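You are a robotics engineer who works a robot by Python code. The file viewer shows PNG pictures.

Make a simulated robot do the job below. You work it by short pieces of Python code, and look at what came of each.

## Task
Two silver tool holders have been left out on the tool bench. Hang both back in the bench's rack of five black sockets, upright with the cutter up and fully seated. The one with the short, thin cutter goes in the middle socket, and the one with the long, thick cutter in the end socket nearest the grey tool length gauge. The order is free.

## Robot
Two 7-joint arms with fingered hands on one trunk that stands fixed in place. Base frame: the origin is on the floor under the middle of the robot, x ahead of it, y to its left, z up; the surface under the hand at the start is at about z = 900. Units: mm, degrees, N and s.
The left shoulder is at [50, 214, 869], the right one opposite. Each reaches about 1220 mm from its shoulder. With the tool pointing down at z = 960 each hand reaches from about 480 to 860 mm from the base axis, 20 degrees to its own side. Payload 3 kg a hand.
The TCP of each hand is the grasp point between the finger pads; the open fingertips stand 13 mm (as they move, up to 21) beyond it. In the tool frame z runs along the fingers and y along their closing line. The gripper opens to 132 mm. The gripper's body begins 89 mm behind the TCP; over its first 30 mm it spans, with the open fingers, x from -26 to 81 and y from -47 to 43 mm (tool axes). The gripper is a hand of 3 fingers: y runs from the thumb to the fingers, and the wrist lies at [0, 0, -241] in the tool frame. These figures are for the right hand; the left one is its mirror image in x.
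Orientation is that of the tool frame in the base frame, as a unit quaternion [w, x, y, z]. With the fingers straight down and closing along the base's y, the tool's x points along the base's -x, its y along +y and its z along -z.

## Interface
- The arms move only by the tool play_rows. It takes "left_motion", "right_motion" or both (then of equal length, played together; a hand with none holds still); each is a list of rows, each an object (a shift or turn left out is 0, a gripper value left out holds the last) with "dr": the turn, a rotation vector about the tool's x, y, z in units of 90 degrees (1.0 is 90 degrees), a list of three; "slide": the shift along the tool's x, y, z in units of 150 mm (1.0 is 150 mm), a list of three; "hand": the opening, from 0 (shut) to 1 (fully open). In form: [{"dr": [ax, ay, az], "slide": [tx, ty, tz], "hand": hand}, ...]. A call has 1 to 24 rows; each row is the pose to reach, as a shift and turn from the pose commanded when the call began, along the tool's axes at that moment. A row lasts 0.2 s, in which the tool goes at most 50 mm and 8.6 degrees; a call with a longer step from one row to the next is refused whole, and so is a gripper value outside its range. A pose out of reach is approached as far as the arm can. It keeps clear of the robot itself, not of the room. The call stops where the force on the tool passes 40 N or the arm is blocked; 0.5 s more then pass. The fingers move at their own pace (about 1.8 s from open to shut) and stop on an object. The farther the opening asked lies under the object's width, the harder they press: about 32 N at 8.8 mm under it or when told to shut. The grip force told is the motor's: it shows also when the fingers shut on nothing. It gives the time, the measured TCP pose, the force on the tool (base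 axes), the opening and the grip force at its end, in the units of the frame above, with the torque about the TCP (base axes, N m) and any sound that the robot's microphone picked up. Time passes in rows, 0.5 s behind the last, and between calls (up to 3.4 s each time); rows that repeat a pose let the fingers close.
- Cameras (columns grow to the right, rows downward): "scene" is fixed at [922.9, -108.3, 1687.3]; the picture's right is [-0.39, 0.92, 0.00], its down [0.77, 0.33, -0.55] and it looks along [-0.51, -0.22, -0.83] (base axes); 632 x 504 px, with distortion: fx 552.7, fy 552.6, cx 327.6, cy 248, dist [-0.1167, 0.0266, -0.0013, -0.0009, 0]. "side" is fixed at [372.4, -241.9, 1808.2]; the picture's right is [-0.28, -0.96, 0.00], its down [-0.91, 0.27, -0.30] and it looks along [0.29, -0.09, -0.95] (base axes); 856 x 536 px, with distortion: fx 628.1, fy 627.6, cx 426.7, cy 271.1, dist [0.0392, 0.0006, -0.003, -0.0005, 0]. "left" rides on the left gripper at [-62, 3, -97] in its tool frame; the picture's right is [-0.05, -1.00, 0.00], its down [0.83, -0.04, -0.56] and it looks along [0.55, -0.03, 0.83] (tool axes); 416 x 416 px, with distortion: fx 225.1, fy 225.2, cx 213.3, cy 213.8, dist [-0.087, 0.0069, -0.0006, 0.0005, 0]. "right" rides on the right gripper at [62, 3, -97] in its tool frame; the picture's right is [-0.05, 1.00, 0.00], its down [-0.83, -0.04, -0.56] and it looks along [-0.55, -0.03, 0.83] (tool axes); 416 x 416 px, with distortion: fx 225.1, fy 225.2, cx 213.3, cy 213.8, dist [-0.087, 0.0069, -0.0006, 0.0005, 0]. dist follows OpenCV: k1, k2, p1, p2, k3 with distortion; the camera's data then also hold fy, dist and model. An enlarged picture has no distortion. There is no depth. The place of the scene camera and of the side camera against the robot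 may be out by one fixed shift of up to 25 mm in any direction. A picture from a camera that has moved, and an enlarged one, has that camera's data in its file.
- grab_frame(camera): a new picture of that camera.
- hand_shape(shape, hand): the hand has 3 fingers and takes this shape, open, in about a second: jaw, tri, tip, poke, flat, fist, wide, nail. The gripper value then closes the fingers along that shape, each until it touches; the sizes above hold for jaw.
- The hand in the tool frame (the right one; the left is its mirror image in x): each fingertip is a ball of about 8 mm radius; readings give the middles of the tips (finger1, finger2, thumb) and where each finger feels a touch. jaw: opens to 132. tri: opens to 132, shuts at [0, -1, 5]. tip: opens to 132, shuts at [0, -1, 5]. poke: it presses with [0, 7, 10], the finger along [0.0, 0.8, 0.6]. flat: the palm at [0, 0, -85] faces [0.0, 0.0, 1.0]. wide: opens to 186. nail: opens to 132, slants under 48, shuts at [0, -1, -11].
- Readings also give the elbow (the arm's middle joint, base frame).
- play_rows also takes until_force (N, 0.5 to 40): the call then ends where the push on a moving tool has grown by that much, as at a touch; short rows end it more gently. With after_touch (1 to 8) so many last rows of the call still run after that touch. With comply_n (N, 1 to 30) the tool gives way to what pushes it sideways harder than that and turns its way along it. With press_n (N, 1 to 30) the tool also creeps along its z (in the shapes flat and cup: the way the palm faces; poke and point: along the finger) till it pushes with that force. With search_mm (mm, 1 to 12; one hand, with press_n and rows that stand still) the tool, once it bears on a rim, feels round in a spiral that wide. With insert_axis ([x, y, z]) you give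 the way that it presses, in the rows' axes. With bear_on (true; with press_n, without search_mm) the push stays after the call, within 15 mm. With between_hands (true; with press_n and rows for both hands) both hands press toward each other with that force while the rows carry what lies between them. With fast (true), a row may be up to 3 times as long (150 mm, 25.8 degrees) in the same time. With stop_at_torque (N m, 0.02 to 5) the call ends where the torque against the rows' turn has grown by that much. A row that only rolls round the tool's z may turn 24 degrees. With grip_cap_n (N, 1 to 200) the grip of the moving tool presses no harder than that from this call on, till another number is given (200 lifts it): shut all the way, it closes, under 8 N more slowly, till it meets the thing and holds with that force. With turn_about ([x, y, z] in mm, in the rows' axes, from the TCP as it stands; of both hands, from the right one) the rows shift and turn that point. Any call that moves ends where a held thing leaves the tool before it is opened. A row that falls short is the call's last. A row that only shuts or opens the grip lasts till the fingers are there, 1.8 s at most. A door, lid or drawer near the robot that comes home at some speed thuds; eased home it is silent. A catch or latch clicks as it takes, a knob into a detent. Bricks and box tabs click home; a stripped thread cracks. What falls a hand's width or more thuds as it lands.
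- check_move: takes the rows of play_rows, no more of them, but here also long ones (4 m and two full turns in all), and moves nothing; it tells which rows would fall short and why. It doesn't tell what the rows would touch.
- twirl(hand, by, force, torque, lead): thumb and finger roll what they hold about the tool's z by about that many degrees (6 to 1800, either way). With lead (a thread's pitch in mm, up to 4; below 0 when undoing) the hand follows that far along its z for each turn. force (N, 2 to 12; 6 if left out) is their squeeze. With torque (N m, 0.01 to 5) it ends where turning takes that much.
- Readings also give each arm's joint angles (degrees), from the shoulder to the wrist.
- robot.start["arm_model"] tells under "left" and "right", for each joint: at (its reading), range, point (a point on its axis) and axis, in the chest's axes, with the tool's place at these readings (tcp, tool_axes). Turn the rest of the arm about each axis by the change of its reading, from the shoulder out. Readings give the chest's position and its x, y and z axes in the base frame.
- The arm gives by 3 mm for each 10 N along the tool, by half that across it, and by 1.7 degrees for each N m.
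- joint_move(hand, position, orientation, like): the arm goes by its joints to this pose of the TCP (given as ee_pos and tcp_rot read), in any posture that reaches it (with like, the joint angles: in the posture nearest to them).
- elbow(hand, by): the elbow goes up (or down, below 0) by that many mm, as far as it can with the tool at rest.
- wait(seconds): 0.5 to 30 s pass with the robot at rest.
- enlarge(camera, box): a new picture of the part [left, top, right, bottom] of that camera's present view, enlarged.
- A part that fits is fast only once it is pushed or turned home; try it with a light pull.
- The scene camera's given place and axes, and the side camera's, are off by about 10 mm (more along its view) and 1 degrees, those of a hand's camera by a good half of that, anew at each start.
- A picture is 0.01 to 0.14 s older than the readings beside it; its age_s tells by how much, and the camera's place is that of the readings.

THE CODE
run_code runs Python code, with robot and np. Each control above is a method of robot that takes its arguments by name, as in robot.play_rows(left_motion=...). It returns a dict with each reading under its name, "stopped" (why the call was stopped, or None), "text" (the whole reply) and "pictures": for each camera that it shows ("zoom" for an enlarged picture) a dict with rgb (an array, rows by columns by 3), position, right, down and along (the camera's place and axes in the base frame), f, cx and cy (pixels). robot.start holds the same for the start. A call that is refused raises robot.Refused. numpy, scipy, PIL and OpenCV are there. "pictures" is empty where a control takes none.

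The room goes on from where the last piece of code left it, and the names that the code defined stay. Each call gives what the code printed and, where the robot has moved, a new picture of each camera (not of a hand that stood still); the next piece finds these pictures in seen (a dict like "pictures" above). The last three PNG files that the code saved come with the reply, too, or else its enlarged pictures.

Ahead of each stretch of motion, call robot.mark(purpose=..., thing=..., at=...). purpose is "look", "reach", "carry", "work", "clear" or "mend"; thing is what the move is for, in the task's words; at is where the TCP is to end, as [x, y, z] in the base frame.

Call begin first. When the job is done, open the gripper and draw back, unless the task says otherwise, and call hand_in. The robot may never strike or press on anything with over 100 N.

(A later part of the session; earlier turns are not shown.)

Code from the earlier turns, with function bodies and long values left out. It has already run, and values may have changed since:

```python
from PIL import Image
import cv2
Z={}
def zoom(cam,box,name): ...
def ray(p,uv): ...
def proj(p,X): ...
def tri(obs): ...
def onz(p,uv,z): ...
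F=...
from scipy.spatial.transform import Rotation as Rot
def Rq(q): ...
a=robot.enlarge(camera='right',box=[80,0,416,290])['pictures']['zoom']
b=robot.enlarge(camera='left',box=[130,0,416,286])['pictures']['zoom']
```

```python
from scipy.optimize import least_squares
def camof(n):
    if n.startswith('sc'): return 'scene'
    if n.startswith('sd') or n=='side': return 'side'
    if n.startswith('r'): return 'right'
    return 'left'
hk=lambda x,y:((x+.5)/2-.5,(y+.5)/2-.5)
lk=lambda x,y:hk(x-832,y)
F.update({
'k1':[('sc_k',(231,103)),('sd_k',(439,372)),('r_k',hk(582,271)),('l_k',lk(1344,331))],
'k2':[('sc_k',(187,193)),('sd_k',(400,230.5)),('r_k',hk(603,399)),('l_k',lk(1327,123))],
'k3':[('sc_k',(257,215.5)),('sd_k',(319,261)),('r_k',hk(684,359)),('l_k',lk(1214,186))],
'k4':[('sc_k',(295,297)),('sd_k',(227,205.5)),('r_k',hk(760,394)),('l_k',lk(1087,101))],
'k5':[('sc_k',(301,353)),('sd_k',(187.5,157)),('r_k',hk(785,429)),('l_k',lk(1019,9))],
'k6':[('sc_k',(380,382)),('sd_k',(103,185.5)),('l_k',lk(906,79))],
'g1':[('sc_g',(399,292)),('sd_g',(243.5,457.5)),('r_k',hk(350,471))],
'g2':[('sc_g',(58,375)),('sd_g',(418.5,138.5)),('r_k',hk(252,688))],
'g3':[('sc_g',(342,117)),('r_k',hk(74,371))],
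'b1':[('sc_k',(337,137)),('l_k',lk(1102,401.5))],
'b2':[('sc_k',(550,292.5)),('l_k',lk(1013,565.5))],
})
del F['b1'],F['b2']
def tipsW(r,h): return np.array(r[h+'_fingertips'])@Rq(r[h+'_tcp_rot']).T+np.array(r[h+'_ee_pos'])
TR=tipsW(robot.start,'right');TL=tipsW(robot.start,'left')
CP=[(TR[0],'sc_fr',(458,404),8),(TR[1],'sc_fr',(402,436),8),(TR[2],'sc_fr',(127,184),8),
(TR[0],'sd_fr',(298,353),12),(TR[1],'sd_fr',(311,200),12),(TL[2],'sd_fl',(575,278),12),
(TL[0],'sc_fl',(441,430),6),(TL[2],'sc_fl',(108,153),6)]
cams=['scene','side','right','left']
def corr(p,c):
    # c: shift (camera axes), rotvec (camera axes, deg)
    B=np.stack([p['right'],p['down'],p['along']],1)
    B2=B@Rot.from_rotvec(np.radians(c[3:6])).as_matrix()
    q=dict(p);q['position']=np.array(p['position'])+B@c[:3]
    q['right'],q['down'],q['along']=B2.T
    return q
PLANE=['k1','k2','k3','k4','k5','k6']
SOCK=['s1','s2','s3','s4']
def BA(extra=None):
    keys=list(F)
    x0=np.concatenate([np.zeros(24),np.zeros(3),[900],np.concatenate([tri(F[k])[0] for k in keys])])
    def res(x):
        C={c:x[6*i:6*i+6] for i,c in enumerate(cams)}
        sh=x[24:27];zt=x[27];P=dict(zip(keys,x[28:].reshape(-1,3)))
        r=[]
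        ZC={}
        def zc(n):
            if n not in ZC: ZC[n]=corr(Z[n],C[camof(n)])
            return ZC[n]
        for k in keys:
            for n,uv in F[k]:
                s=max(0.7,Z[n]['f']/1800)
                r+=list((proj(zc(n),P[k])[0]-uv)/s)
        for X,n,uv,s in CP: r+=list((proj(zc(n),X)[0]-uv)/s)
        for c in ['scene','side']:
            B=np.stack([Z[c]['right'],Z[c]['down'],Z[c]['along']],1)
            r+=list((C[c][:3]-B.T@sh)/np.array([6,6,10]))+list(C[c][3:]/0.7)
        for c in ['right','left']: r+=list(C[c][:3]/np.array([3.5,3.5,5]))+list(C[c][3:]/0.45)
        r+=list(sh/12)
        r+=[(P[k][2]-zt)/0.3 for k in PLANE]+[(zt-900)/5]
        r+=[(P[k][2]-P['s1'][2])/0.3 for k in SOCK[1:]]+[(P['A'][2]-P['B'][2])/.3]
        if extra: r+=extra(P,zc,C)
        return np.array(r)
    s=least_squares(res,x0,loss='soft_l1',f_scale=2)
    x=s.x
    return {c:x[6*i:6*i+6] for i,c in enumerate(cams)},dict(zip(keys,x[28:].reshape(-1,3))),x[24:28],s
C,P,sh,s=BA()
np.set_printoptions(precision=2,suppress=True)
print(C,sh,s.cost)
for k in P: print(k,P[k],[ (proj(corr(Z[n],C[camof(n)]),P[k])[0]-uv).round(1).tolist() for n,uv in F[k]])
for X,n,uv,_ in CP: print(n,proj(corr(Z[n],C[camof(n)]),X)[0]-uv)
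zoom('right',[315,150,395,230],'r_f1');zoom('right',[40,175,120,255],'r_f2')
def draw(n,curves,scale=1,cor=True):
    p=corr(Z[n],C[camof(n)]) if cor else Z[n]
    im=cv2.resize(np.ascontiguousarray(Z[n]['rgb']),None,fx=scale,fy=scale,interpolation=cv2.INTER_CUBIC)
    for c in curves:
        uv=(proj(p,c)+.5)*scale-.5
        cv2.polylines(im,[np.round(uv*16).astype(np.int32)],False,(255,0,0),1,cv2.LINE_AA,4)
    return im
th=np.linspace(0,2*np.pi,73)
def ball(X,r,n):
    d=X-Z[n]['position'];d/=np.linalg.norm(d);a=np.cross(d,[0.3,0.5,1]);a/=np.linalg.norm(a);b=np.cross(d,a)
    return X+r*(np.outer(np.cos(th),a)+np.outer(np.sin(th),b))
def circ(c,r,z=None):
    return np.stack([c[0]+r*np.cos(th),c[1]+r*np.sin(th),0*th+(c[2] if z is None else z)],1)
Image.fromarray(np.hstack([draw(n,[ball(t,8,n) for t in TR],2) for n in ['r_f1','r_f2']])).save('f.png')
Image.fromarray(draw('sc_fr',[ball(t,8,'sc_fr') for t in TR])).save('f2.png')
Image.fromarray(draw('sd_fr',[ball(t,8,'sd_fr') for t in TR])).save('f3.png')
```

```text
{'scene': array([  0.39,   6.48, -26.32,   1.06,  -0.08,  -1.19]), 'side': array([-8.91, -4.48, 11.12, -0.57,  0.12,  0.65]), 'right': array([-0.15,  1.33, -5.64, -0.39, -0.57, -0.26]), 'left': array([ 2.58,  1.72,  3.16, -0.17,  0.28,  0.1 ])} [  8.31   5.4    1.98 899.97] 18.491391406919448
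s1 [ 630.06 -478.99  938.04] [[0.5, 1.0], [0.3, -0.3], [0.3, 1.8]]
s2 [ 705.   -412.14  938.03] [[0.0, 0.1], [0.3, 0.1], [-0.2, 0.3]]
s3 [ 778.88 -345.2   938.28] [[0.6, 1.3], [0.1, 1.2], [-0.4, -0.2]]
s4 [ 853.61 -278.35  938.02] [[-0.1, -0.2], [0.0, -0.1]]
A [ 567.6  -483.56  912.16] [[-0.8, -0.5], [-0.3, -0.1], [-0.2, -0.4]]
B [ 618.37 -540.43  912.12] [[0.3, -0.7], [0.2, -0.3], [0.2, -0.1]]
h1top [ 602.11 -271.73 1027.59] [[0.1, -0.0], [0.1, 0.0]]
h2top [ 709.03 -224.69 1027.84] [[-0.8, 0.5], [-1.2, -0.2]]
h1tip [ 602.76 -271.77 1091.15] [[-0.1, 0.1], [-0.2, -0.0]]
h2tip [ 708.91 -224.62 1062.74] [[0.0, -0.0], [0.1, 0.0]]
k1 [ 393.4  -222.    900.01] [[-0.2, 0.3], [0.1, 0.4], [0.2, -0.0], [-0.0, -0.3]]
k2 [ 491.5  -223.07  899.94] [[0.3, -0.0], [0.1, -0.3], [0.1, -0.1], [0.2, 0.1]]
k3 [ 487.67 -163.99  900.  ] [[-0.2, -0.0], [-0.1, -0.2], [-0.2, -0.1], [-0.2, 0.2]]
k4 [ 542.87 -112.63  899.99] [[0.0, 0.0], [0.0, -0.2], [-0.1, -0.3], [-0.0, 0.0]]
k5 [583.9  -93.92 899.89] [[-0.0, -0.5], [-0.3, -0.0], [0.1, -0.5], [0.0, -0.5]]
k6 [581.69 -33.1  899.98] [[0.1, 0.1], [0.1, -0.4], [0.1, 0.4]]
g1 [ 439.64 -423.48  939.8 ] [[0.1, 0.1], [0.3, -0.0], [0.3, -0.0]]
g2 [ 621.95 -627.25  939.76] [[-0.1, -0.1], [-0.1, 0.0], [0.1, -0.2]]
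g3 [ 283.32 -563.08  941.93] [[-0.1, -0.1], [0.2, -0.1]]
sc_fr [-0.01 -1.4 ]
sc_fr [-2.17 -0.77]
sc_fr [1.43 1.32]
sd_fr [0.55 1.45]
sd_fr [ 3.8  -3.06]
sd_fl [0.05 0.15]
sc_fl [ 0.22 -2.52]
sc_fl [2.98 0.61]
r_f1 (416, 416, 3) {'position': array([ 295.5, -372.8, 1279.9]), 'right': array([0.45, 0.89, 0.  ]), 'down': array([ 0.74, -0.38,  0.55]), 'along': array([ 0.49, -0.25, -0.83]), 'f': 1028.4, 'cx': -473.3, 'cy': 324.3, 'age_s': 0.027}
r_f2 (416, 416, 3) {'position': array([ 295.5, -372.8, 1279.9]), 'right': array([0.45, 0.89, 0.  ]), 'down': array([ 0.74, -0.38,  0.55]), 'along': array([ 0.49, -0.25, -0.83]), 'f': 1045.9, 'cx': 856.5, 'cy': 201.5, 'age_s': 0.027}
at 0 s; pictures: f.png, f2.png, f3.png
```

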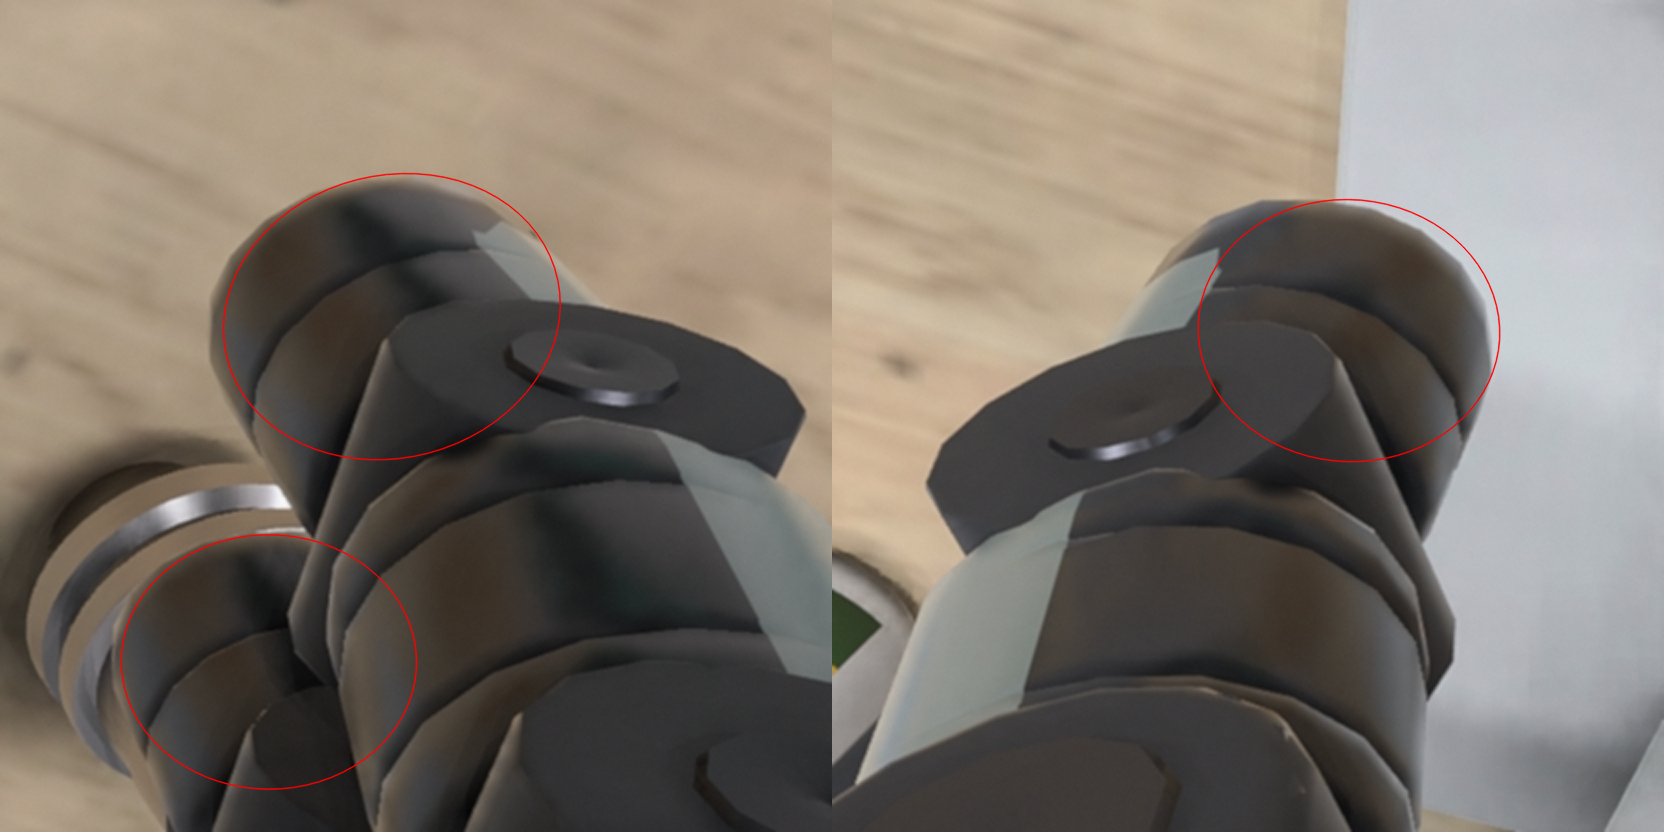

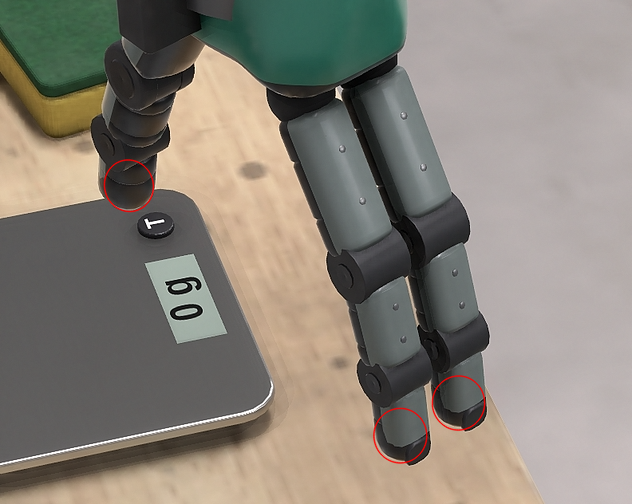

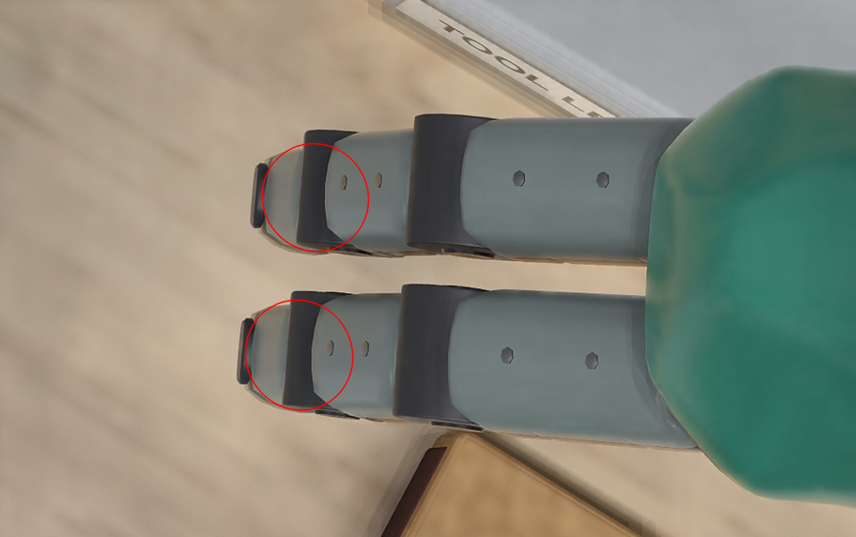

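```python
CP+= [(TR[0],'r_f1',proj(corr(Z['r_f1'],C['right']),TR[0])[0]+[-6,2],4),
(TR[1],'r_f1',proj(corr(Z['r_f1'],C['right']),TR[1])[0]+[-4,1],4),
(TR[2],'r_f2',proj(corr(Z['r_f2'],C['right']),TR[2])[0]+[-6,2],4)]
def ex(P,zc,C): return list((P['h1top'][:2]-P['h1tip'][:2])/.2)+list((P['h2top'][:2]-P['h2tip'][:2])/.2)
C,P,sh,s=BA(ex)
print(C,sh,s.cost)
for k in ['s1','s2','s3','s4','h1top','h2top','h1tip','h2tip']: print(k,P[k])
ZC=lambda n:corr(Z[n],C[camof(n)])
def ring(n,c,near,side):
    # solve r,z of a circle about axis c from its nearest point's pixel row and half width
    p=ZC(n)
    def f(x):
        uv=proj(p,circ(c,x[0],x[1]))
        return [uv[:,1].max()-near,(uv[:,0].max()-uv[:,0].min())-side]
    return least_squares(f,[30,1000]).x
h1=P['h1top'];h2=P['h2top']
print('top face',ring('sc_h1',h1,277,203))
print('nut upper',ring('sc_h1',h1,318,264))
print('flange top',ring('sc_h1',h1,445,247))
def zat(n,c,r,near):
    p=ZC(n)
    return least_squares(lambda x:[proj(p,circ(c,r,x[0]))[:,1].max()-near],[1000]).x[0]
for r,rows in [(31.5,[318,335,345,445,457,472,486]),(28,[345,371,428]),(27,[345,371,428])]:
    print(r,[round(zat('sc_h1',h1,r,v),1) for v in rows])
print('sock out',ring('sd_r1',P['s1'],378,202),'in',ring('sd_r1',P['s1'],343,131), zat('sd_r1',P['s1'],33.5,403))
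for k,o in {'forkTopNear':[('sc_g',(198,88)),('sd_g',(436,211))],'forkBotNear':[('sc_g',(235,213)),('sd_g',(372,271))],'forkTopBack':[('sc_g',(26,128)),('sd_g',(518,50))]}.items():
    Z['scX']=ZC(o[0][0]);Z['sdX']=ZC(o[1][0])
    print(k,tri([('scX',o[0][1]),('sdX',o[1][1])]))
zoom('side',[365,250,445,335],'sd_h1');zoom('side',[310,190,390,275],'sd_h2')
```

```text
{'scene': array([  0.93,   5.47, -26.06,   0.99,  -0.11,  -1.16]), 'side': array([-8.58, -2.88, 11.48, -0.45,  0.09,  0.66]), 'right': array([ 0.57,  0.88, -5.57, -0.5 , -0.59, -0.25]), 'left': array([ 2.54,  1.49,  3.  , -0.15,  0.28,  0.09])} [  6.98   5.45   1.74 900.29] 19.377405595932874
s1 [ 630.32 -478.65  938.8 ]
s2 [ 705.2  -411.89  938.78]
s3 [ 779.05 -345.04  939.04]
s4 [ 853.73 -278.27  938.79]
h1top [ 602.45 -271.64 1027.99]
h2top [ 709.  -224.6 1028.3]
h1tip [ 602.53 -271.66 1091.28]
h2tip [ 708.96 -224.58 1063.14]
top face [  23.87 1026.17]
nut upper [  31.24 1019.94]
flange top [ 31.37 950.82]
31.5 [np.float64(1020.5), np.float64(1011.7), np.float64(1006.5), np.float64(951.1), np.float64(944.0), np.float64(935.0), np.float64(926.4)]
28 [np.float64(999.5), np.float64(985.5), np.float64(953.5)]
27 [np.float64(997.5), np.float64(983.5), np.float64(951.3)]
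sock out [ 32.76 938.58] in [ 21.22 939.57] 913.9685322527142
forkTopNear (array([ 512.3 , -506.3 , 1190.39]), [0.3, 0.3])
forkBotNear (array([ 513.01, -505.53, 1074.17]), [0.6, 0.6])
forkTopBack (array([ 584.22, -584.29, 1188.34]), [0.0, 0.0])
sd_h1 (537, 856, 3) {'position': array([ 372.4, -241.9, 1808.2]), 'right': array([-0.28, -0.96,  0.  ]), 'down': array([-0.91,  0.27, -0.3 ]), 'along': array([ 0.29, -0.09, -0.95]), 'f': 3961.0, 'cx': 564.6, 'cy': 133.0, 'age_s': 0.047}
sd_h2 (537, 856, 3) {'position': array([ 372.4, -241.9, 1808.2]), 'right': array([-0.28, -0.96,  0.  ]), 'down': array([-0.91,  0.27, -0.3 ]), 'along': array([ 0.29, -0.09, -0.95]), 'f': 3964.7, 'cx': 911.2, 'cy': 511.3, 'age_s': 0.047}
at 0 s; pictures: sd_h1.png, sd_h2.png
```

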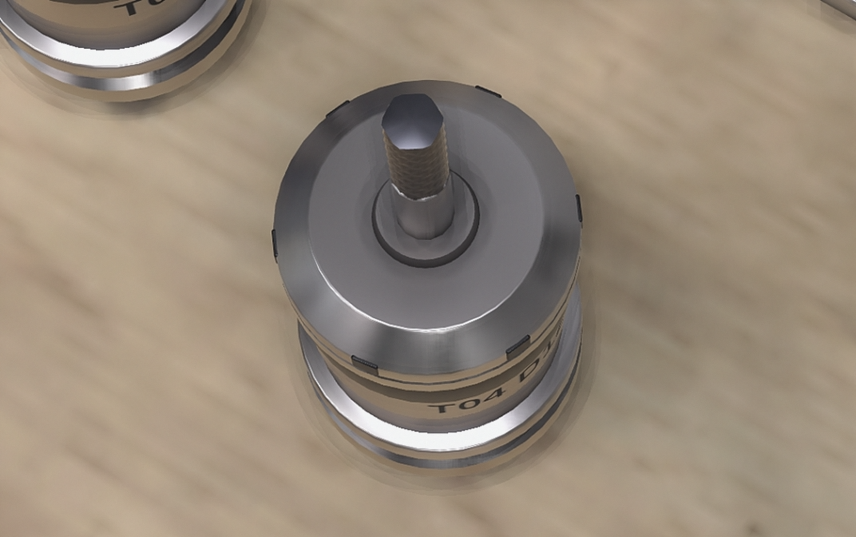

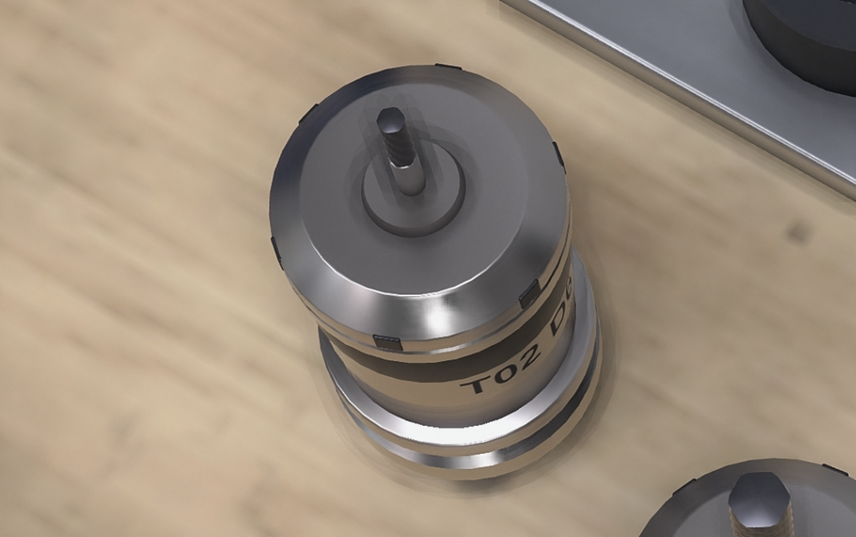

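```python
def Rtool(yaw,tilt):
    a,t=np.radians([yaw,tilt]);o=np.array([np.cos(a),np.sin(a),0]);y=np.array([-np.sin(a),np.cos(a),0])
    z=o*np.sin(t)+np.array([0,0,-1.])*np.cos(t)
    return np.stack([np.cross(y,z),y,z],1)
cmd={'p':np.array(robot.start['right_ee_pos']),'R':Rq(robot.start['right_tcp_rot'])}
def mkrows(poses):
    rows=[]
    for p,R,h in poses:
        r={'slide':(cmd['R'].T@(p-cmd['p'])/150).tolist(),'dr':(Rot.from_matrix(cmd['R'].T@R).as_rotvec()/(np.pi/2)).tolist()}
        if h is not None: r['hand']=float(h)
        rows.append(r)
    return rows
def G(c,z,yaw,tilt=25,back=0):
    R=Rtool(yaw,tilt);return np.array([c[0],c[1],z])-R[:,2]*(4.5+back),R
s1=P['s1'];s3=P['s3'];h1=P['h1top'];h2=P['h2top']
seq=[G(h1,1010,-15,back=100),G(h1,1010,-15),G(h1,1070,-15),G(s1,1070,-30),G(s1,1023,-30),G(s1,1023,-30,back=115),G(h2,1010,0,back=90),G(h2,1010,0),G(h2,1070,0),G(s3,1070,-8),G(s3,1023,-8),G(s3,1023,-8,back=120)]
r=robot.check_move(right_motion=mkrows([(p,R,None) for p,R in seq]))
print(r['text'])
for p,R in seq: print(p)
prof=[(23.9,1026.2),(31.3,1020),(31.3,1011.5),(31.4,951),(31.4,926)]
im=draw('sc_h1',[],2)
Image.fromarray(im[300:1008,300:950]).resize((1300,1416),Image.BICUBIC).save('p.png')
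```

```text
every row is in reach
right fingertips at the last pose, as now bent (base frame): [[729.0, -263.0, 1127.0], [750.0, -266.0, 1137.0], [718.0, -412.0, 1133.0]]
[ 559.79 -260.21 1104.71]
[ 600.61 -271.15 1014.08]
[ 600.61 -271.15 1074.08]
[ 628.67 -477.69 1074.08]
[ 628.67 -477.69 1027.08]
[ 586.58 -453.39 1131.3 ]
[ 669.06 -224.6  1095.65]
[ 707.09 -224.6  1014.08]
[ 707.09 -224.6  1074.08]
[ 777.17 -344.78 1074.08]
[ 777.17 -344.78 1027.08]
[ 726.94 -337.72 1135.84]
at 0 s; pictures: scene, side, p.png
```

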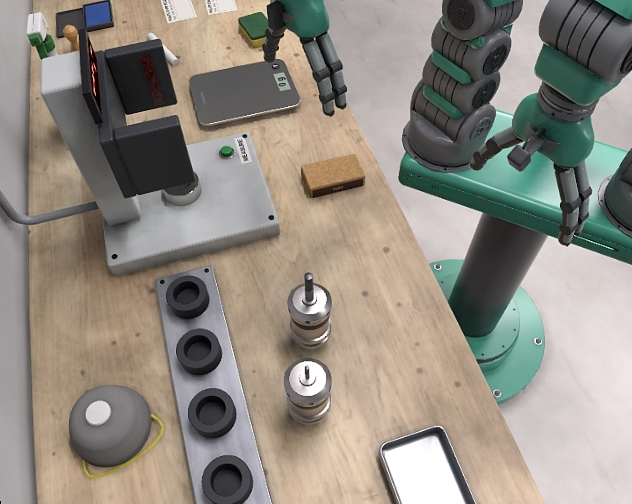

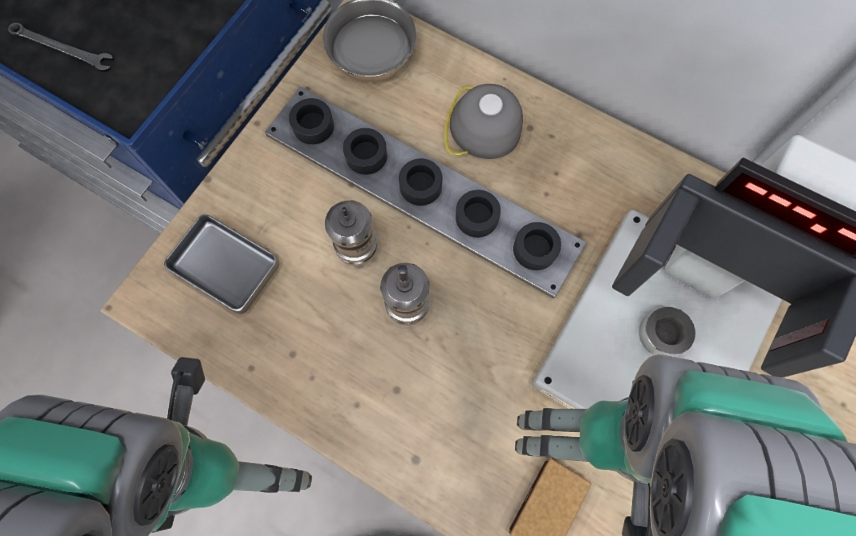

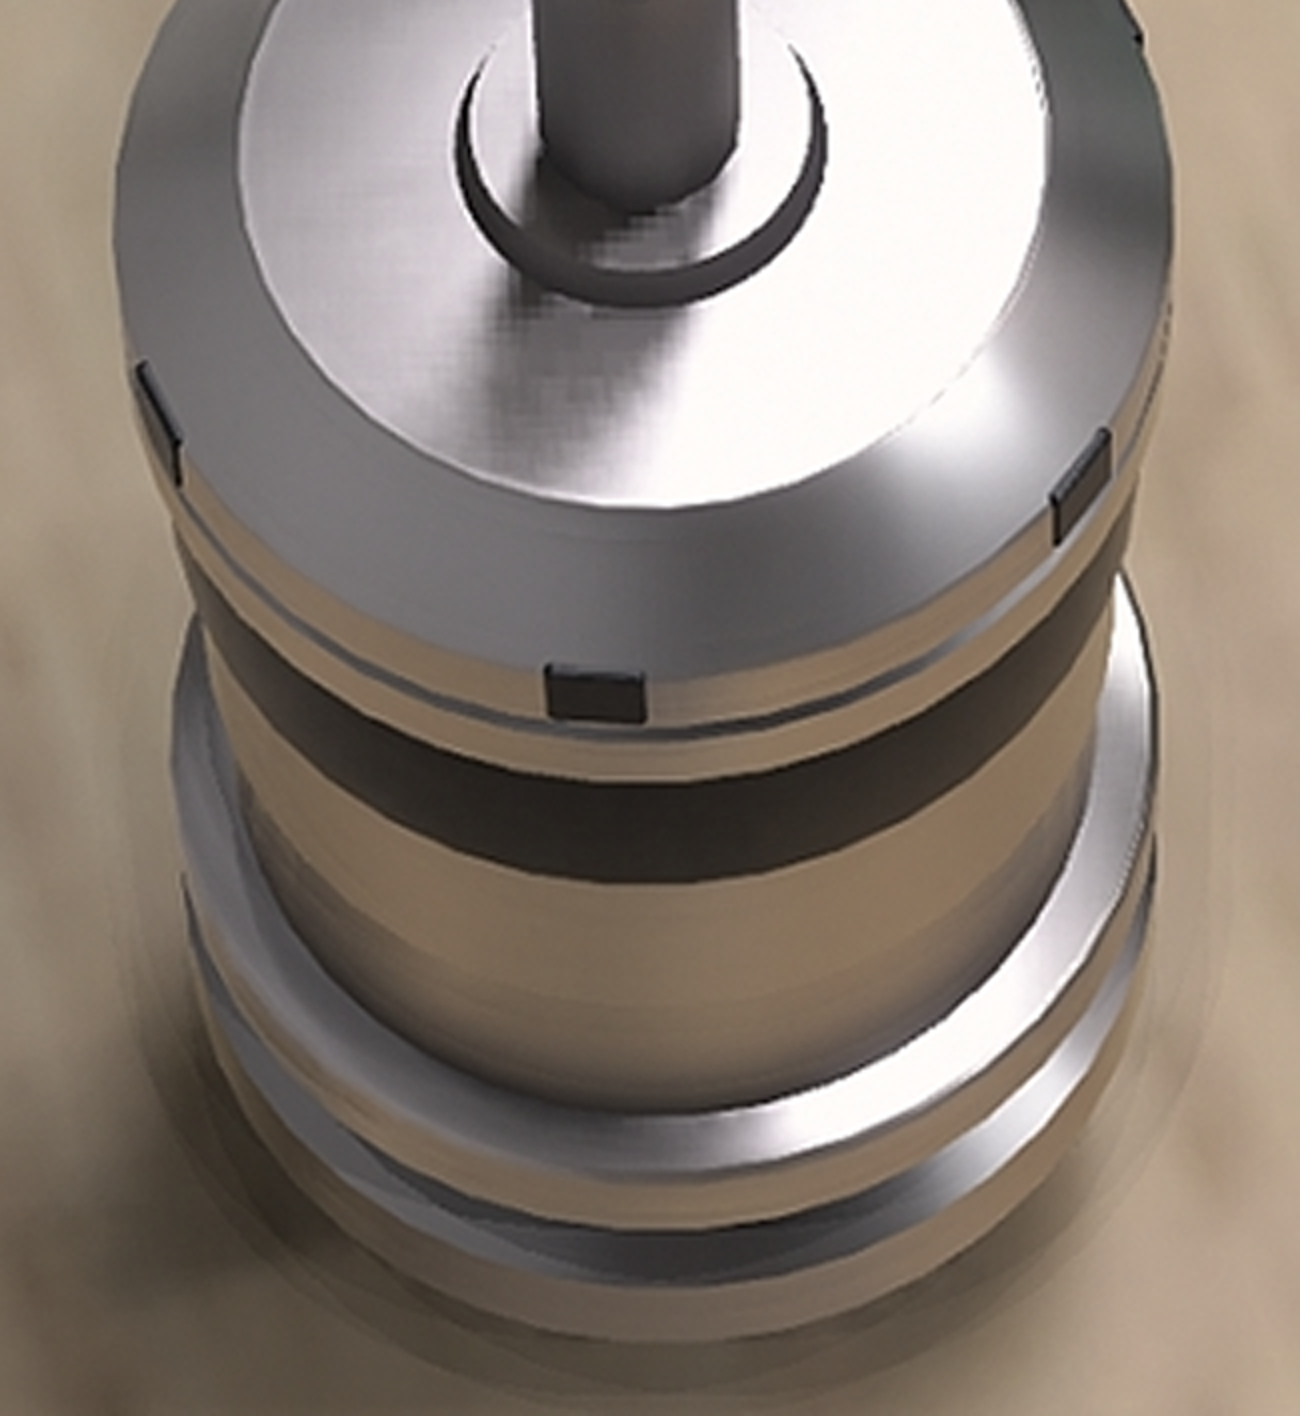

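```python
from scipy.spatial.transform import Slerp
def ease(n):
    t=np.arange(1,n+1)/n
    return 0.5-0.5*np.cos(np.pi*t)
def bez(pts,t):
    pts=[np.array(p,float) for p in pts]
    while len(pts)>1: pts=[(1-t)*a+t*b for a,b in zip(pts[:-1],pts[1:])]
    return pts[0]
def path(pts,R1,n,h0=None,h1_=None,R0=None):
    R0=cmd['R'] if R0 is None else R0
    sl=Slerp([0,1],Rot.from_matrix([R0,R1]))
    return [(bez(pts,t),sl(t).as_matrix(),None if h0 is None else h0+(h1_-h0)*t) for t in np.clip(ease(n),0,1)]
LOG=[]
def play(poses,**kw):
    r=robot.play_rows(right_motion=mkrows(poses),**kw)
    LOG.append(r)
    print('\n'.join(l for l in r['text'].split('\n') if not l.startswith(('left','chest'))))
    if r['stopped'] is None and not any(k in kw for k in ['press_n','comply_n']):
        cmd['p'],cmd['R']=poses[-1][0].copy(),poses[-1][1].copy()
    else:
        cmd['p'],cmd['R']=np.array(r['right_ee_pos']),Rq(r['right_tcp_rot'])
    print('cmd',cmd['p'],'meas-cmd',np.array(r['right_ee_pos'])-cmd['p'],'rot',np.degrees(Rot.from_matrix(Rq(r['right_tcp_rot'])@cmd['R'].T).as_rotvec()))
    return r
pg,Rg=G(h1,1010,-15,back=105)
robot.mark(purpose='reach',thing='tool holder with the long, thick cutter',at=G(h1,1010,-15)[0].tolist())
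r=play(path([cmd['p'],pg-Rg[:,2]*70+np.array([-20,-10,0]),pg],Rg,13,1.0,0.78))
rA=r
for k,v in r['pictures'].items(): print(k)
zoom('right',[120,90,310,330],'r_a')
Z['r_a0']=robot.grab_frame(camera='right')['pictures']['right']
cs=[circ(h1,r_,z_) for r_,z_ in prof]+[circ(h1,20,900.3),np.array([h1,P['h1tip']])]
Image.fromarray(np.hstack([draw('r_a',[],2),draw('r_a',cs,2)])).save('a.png')
```

```text
time: 3.0
right_ee_pos: [557.8, -258.7, 1110.2]
right_tcp_rot: [0.212, 0.127, 0.969, -0.027]
right_ft_force: [0.2, -0.1, -0.3]
right_torque: [0.05, -0.02, 0.0]
right_width: 101.4
right_grasp_force: 0.2
right_shape: jaw
right_fingertips: [[12.1, 57.0, 5.4], [-12.7, 56.5, 5.4], [0.3, -58.0, 6.2]]
right_joint angles: [6.9, -0.4, -5.6, 26.5, 9.0, 17.1, -83.8]
right_elbow: [212.8, -186.9, 1461.3]
right joints allow a turn about the tool's z of: [290.0, -130.0]
cmd [ 557.75 -259.66 1109.24] meas-cmd [0.05 0.96 0.96] rot [0.17 0.3  0.09]
r_a (416, 416, 3) {'position': array([ 464. , -231.4, 1171.7]), 'right': array([0.3 , 0.95, 0.02]), 'down': array([ 0.49, -0.18,  0.85]), 'along': array([ 0.81, -0.25, -0.53]), 'f': 373.7, 'cx': 205.0, 'cy': 214.5, 'age_s': 0.025}
at 3 s; pictures: scene, right, side, r_a.png, a.png
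```

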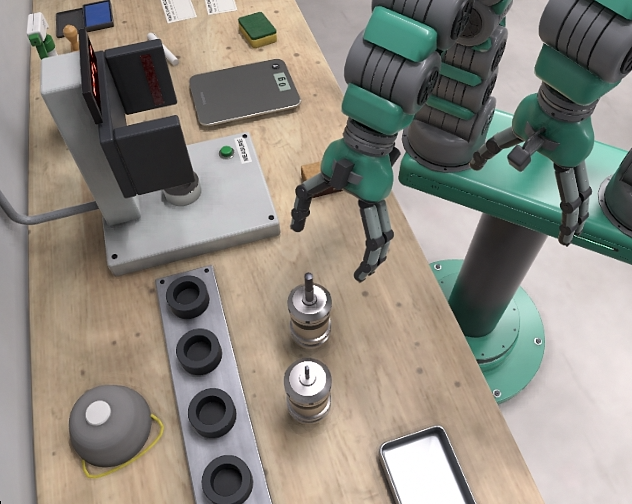

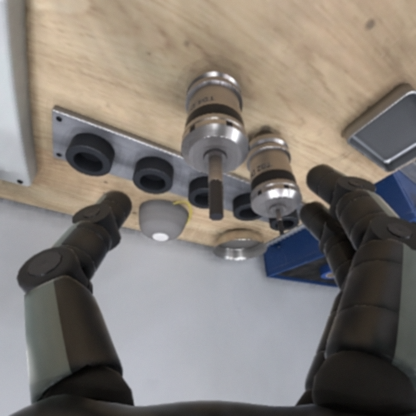

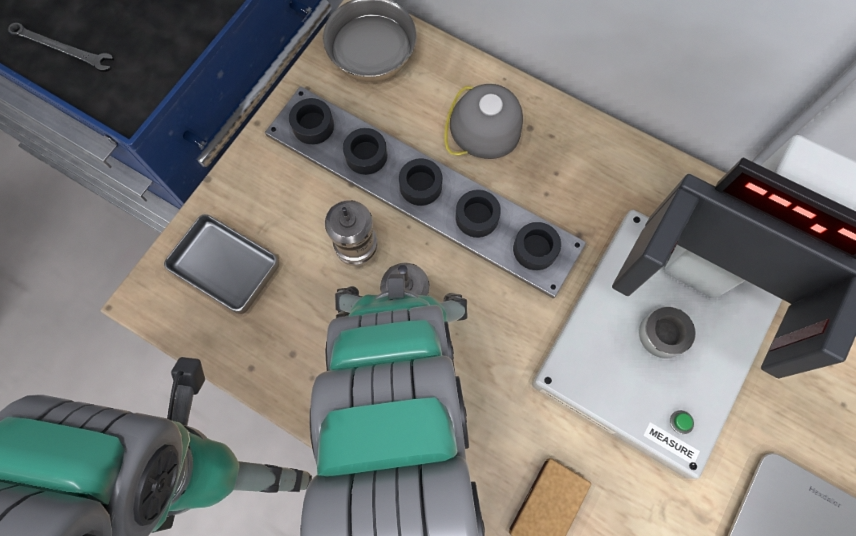

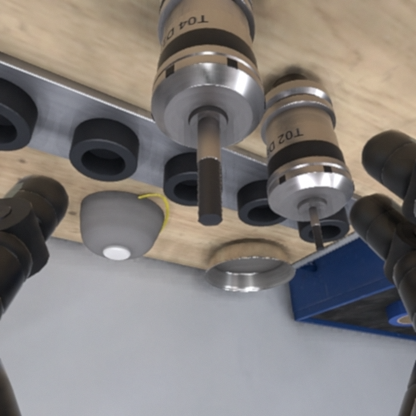

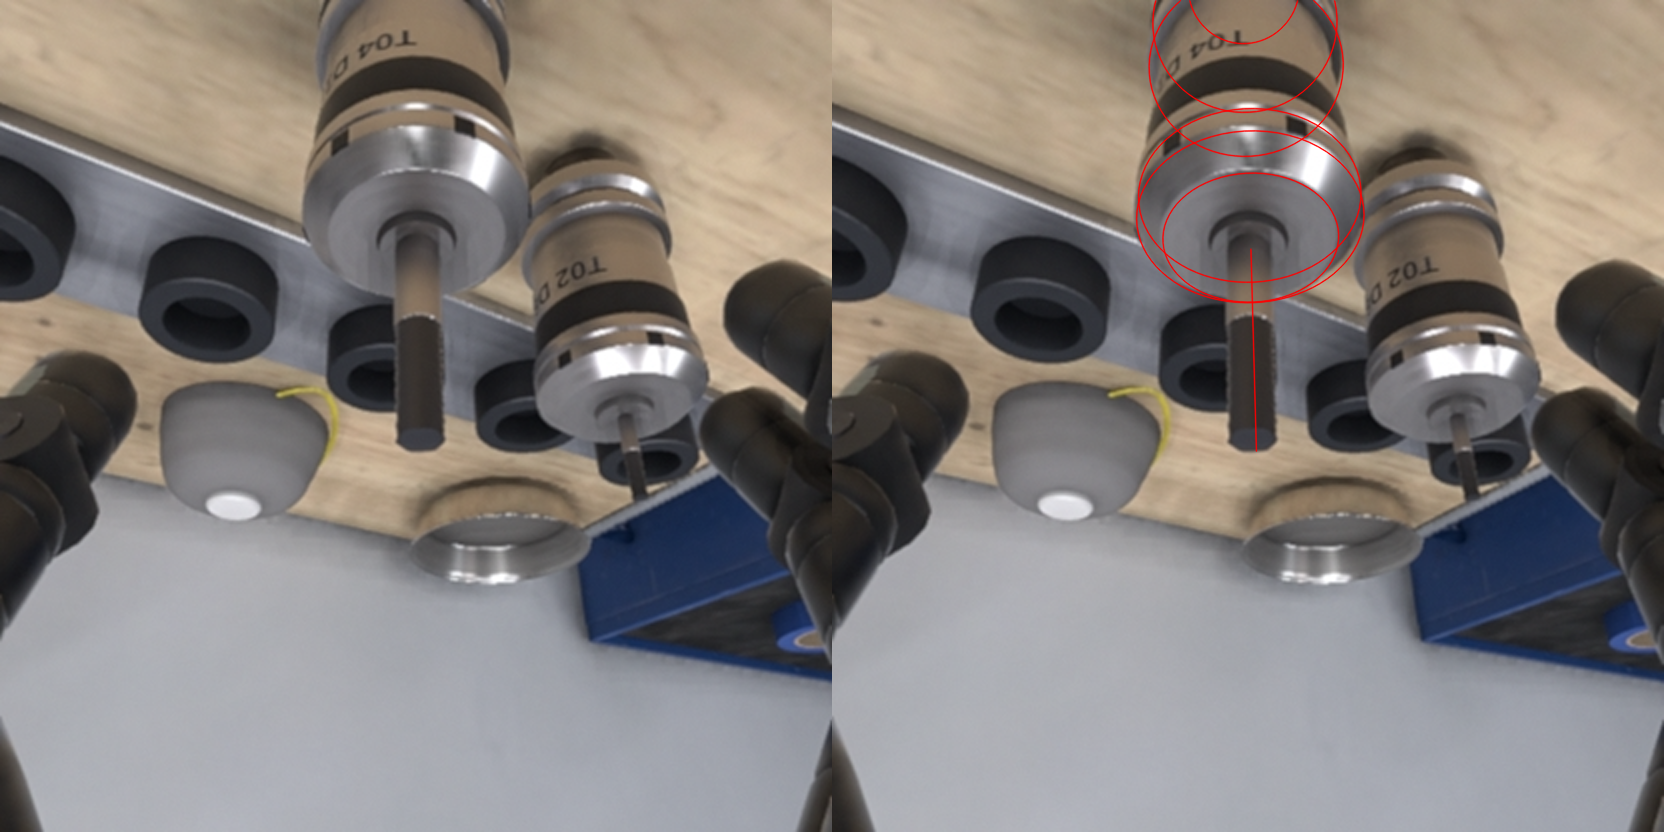

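```python
zoom('right',[165,62,265,162],'r_b1');zoom('right',[222,122,332,240],'r_b2');zoom('right',[45,95,180,205],'r_b3')
zoom('scene',[280,180,400,295],'sc_fr2')
Image.fromarray(np.hstack([draw('r_b1',[],2),draw('r_b2',[],2)])).save('a.png')
TR2=tipsW(rA,'right')
Image.fromarray(draw('r_b3',[circ(P[k],r_) for k in ['s1','s2'] for r_ in (21.2,32.8)],2)).save('b.png')
Image.fromarray(draw('sc_fr2',[ball(t,8,'sc_fr2') for t in TR2],2)).save('c.png')
for n,k in [('r_b3','A'),('r_b3','B'),('r_b3','s1'),('r_b3','s2'),('r_b2','h2top'),('r_b2','h2tip'),('r_a','h1top'),('r_a','h1tip')]: print(n,k,(proj(ZC(n),P[k])+.5)*2-.5)
```

```text
r_b1 (416, 416, 3) {'position': array([ 464. , -231.4, 1171.7]), 'right': array([0.3 , 0.95, 0.02]), 'down': array([ 0.49, -0.18,  0.85]), 'along': array([ 0.81, -0.25, -0.53]), 'f': 876.6, 'cx': 201.2, 'cy': 618.4, 'age_s': 0.025}
r_b2 (416, 416, 3) {'position': array([ 464. , -231.4, 1171.7]), 'right': array([0.3 , 0.95, 0.02]), 'down': array([ 0.49, -0.18,  0.85]), 'along': array([ 0.81, -0.25, -0.53]), 'f': 765.1, 'cx': -16.9, 'cy': 324.3, 'age_s': 0.025}
r_b3 (416, 416, 3) {'position': array([ 464. , -231.4, 1171.7]), 'right': array([0.3 , 0.95, 0.02]), 'down': array([ 0.49, -0.18,  0.85]), 'along': array([ 0.81, -0.25, -0.53]), 'f': 626.2, 'cx': 508.7, 'cy': 399.5, 'age_s': 0.025}
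sc_fr2 (504, 632, 3) {'position': array([ 922.9, -108.3, 1687.3]), 'right': array([-0.39,  0.92,  0.  ]), 'down': array([ 0.77,  0.33, -0.55]), 'along': array([-0.51, -0.22, -0.83]), 'f': 2415.7, 'cx': 261.3, 'cy': 298.2, 'age_s': 0.025}
r_b3 A [[103.92 245.12]]
r_b3 B [[113.5  460.36]]
r_b3 s1 [[298.05 506.37]]
r_b3 s2 [[677.18 626.02]]
r_b2 h2top [[406.97 621.2 ]]
r_b2 h2tip [[440.56 794.7 ]]
r_a h1top [[418.42 248.37]]
r_a h1tip [[423.96 451.01]]
at 3 s; pictures: a.png, b.png, c.png
```

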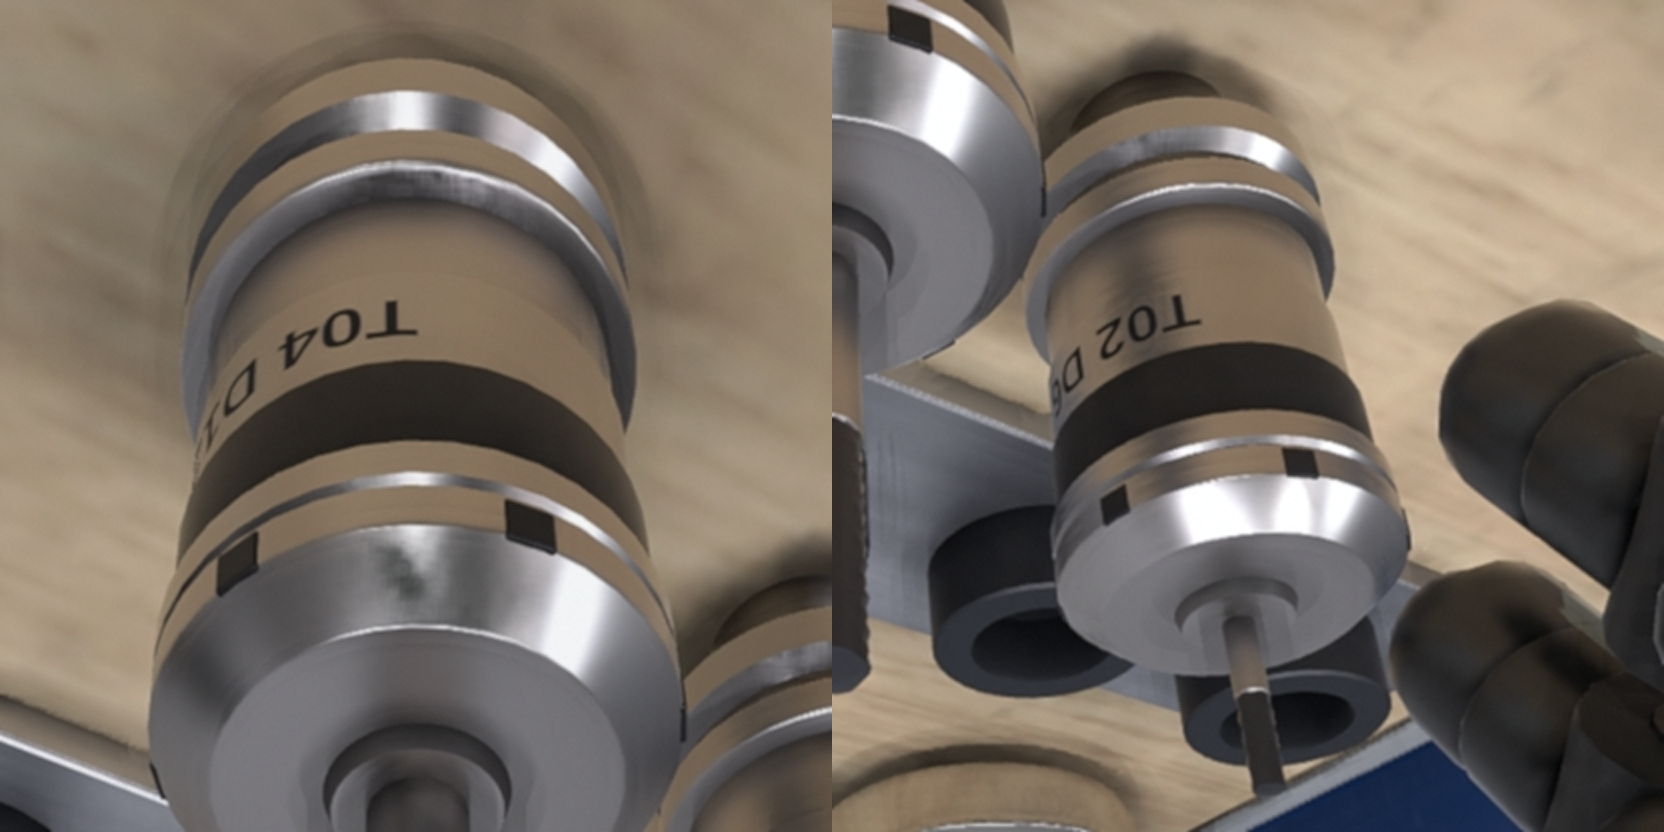

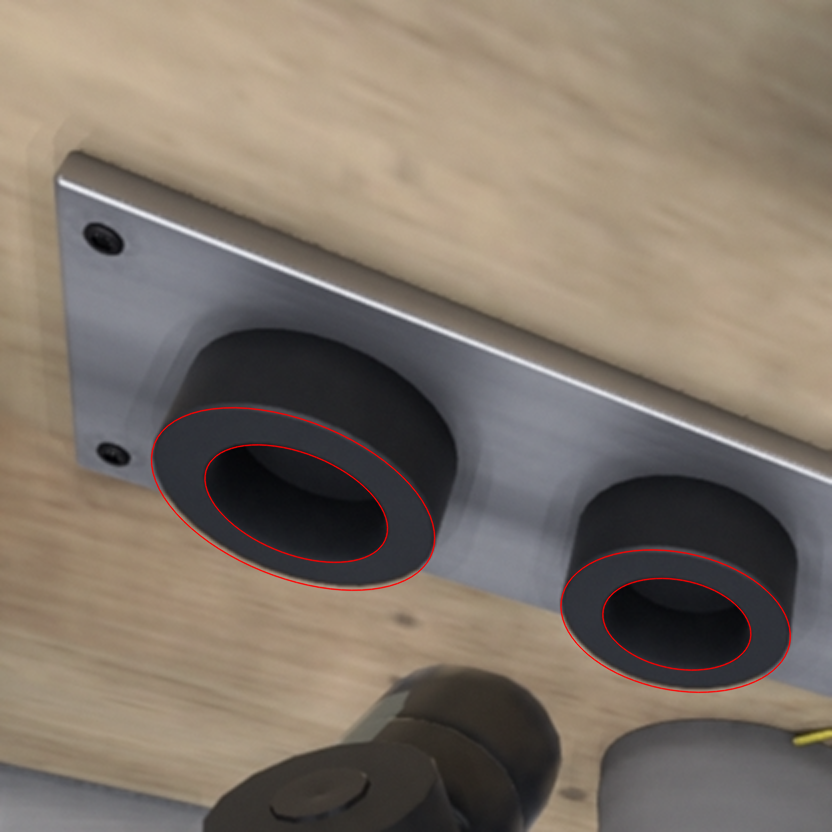

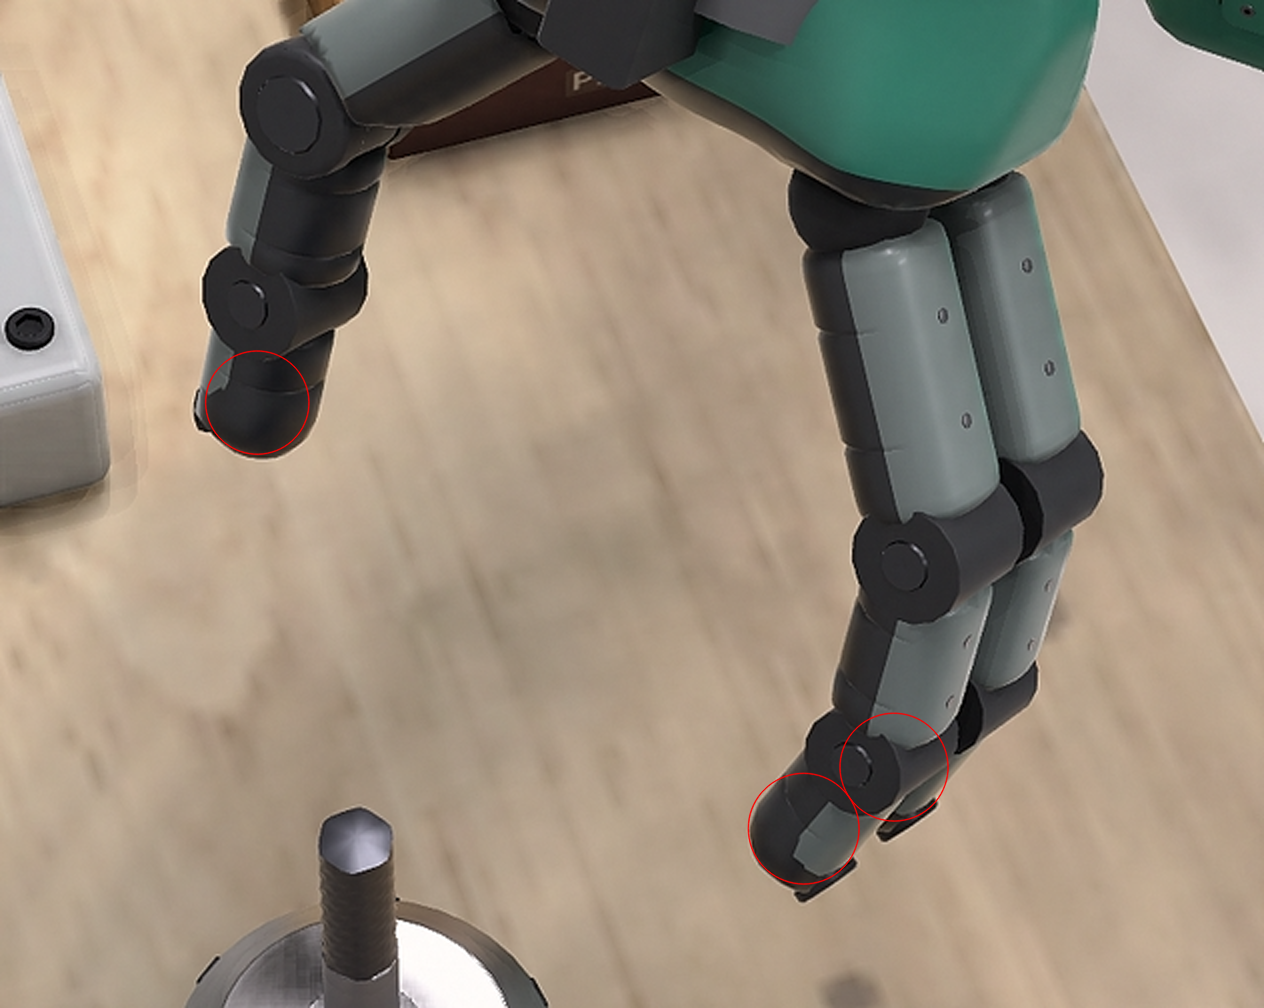

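```python
F['A'].append(('r_b3',hk(104,239)));F['B'].append(('r_b3',hk(113.5,454)))
F['s1'].append(('r_b3',hk(298,504)));F['s2'].append(('r_b3',hk(677,624)))
F['h2top'].append(('r_b2',lk(1239,624)));F['h1top'].append(('r_a',hk(416.5,246)))
CP+=[(TR2[2],'sc_fr2',hk(262,404),4),(TR2[1],'sc_fr2',hk(804,830),4)]
C,P,sh,s=BA(ex)
print(C,sh,s.cost)
for k in ['s1','s2','s3','s4','h1top','h2top','h1tip','h2tip','A']: print(k,P[k],[ (proj(ZC(n),P[k])[0]-uv).round(1).tolist() for n,uv in F[k]])
s1=P['s1'];s3=P['s3'];h1=P['h1top'];h2=P['h2top']
def rz(rows):
    def f(x):
        out=[]
        for n,c,v,sg in rows:
            y=proj(ZC(n),circ(c,x[0],x[1]))[:,1]
            out.append((y.max() if sg>0 else y.min())-v)
        return out
    s=least_squares(f,[30,1000]);return s.x,s.fun
for name,a,b,c in [('top',277,626,533),('nut up',318,524,474),('groove',335,472,437),('band up',345,440,409),('band low',371,360,342),('body low',428,197,203),('flange up',445,160,183),('flange low',486,58,97)]:
    print(name,rz([('sc_h1',h1,a,1),('r_b1',h1,b/2,-1),('r_b2',h2,c/2,-1)]))
print('shank',[ (r_,proj(ZC('r_b2'),circ(h2,r_,sh[3]))[:,1].min()*2) for r_ in (16,18,19,20,21)])
pr=[(23.9,1026.2),(31.3,1020),(31.3,1007),(30,990),(27,952),(31.4,950),(31.4,925),(20,sh[3])]
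Image.fromarray(np.hstack([draw('r_b1',[circ(h1,*x) for x in pr],2),draw('r_b2',[circ(h2,*x) for x in pr],2)])).save('a.png')
```

```text
{'scene': array([ -0.34,   5.21, -24.48,   1.  ,  -0.01,  -1.26]), 'side': array([-7.39, -4.4 , 12.57, -0.61,  0.01,  0.66]), 'right': array([ 0.66,  1.25, -5.29, -0.34, -0.59, -0.31]), 'left': array([ 2.74,  1.78,  3.62, -0.19,  0.3 ,  0.08])} [  7.6    4.16   1.72 900.33] 22.876414261546813
s1 [ 629.62 -478.18  938.17] [[0.3, 0.4], [0.3, -0.3], [0.3, 2.0], [-0.0, -0.3]]
s2 [ 704.25 -411.43  938.15] [[-0.2, -0.0], [0.4, 0.1], [-0.3, 0.5], [-0.0, -0.1]]
s3 [ 777.9  -344.66  938.37] [[0.6, 1.4], [0.2, 1.2], [-0.5, 0.0]]
s4 [ 852.52 -277.97  938.15] [[-0.0, -0.2], [0.0, -0.1]]
h1top [ 601.75 -271.75 1027.56] [[0.3, -0.7], [-0.9, 0.9], [0.3, 0.1]]
h2top [ 708.18 -224.6  1028.72] [[-1.1, -0.2], [-1.0, -1.4], [-0.0, -0.2]]
h1tip [ 601.87 -271.77 1091.03] [[0.2, 1.0], [0.4, -0.8]]
h2tip [ 708.14 -224.61 1062.91] [[-0.1, -0.3], [0.0, 0.3]]
A [ 567.13 -482.87  911.66] [[-0.8, -0.1], [-0.2, 0.0], [-0.4, -0.9], [0.1, 0.3]]
top (array([  23.81, 1025.63]), array([ 0.41,  0.62, -0.48]))
nut up (array([  30.77, 1018.48]), array([ 0.64,  0.86, -0.59]))
groove (array([  31.53, 1011.1 ]), array([ 0.95,  1.22, -0.77]))
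band up (array([  30.71, 1004.37]), array([ 0.75,  0.94, -0.57]))
band low (array([ 29.41, 987.81]), array([ 0.82,  0.98, -0.5 ]))
body low (array([ 26.73, 949.49]), array([ 1.93,  2.06, -0.65]))
flange up (array([ 30.92, 948.76]), array([ 1.65,  1.66, -0.43]))
flange low (array([ 31.4 , 924.87]), array([ 2.05,  1.89, -0.19]))
shank [(16, np.float64(79.91218205252324)), (18, np.float64(72.10107536399687)), (19, np.float64(68.16497550672909)), (20, np.float64(64.20829838478267)), (21, np.float64(60.23088221357534))]
at 3 s; pictures: a.png
```

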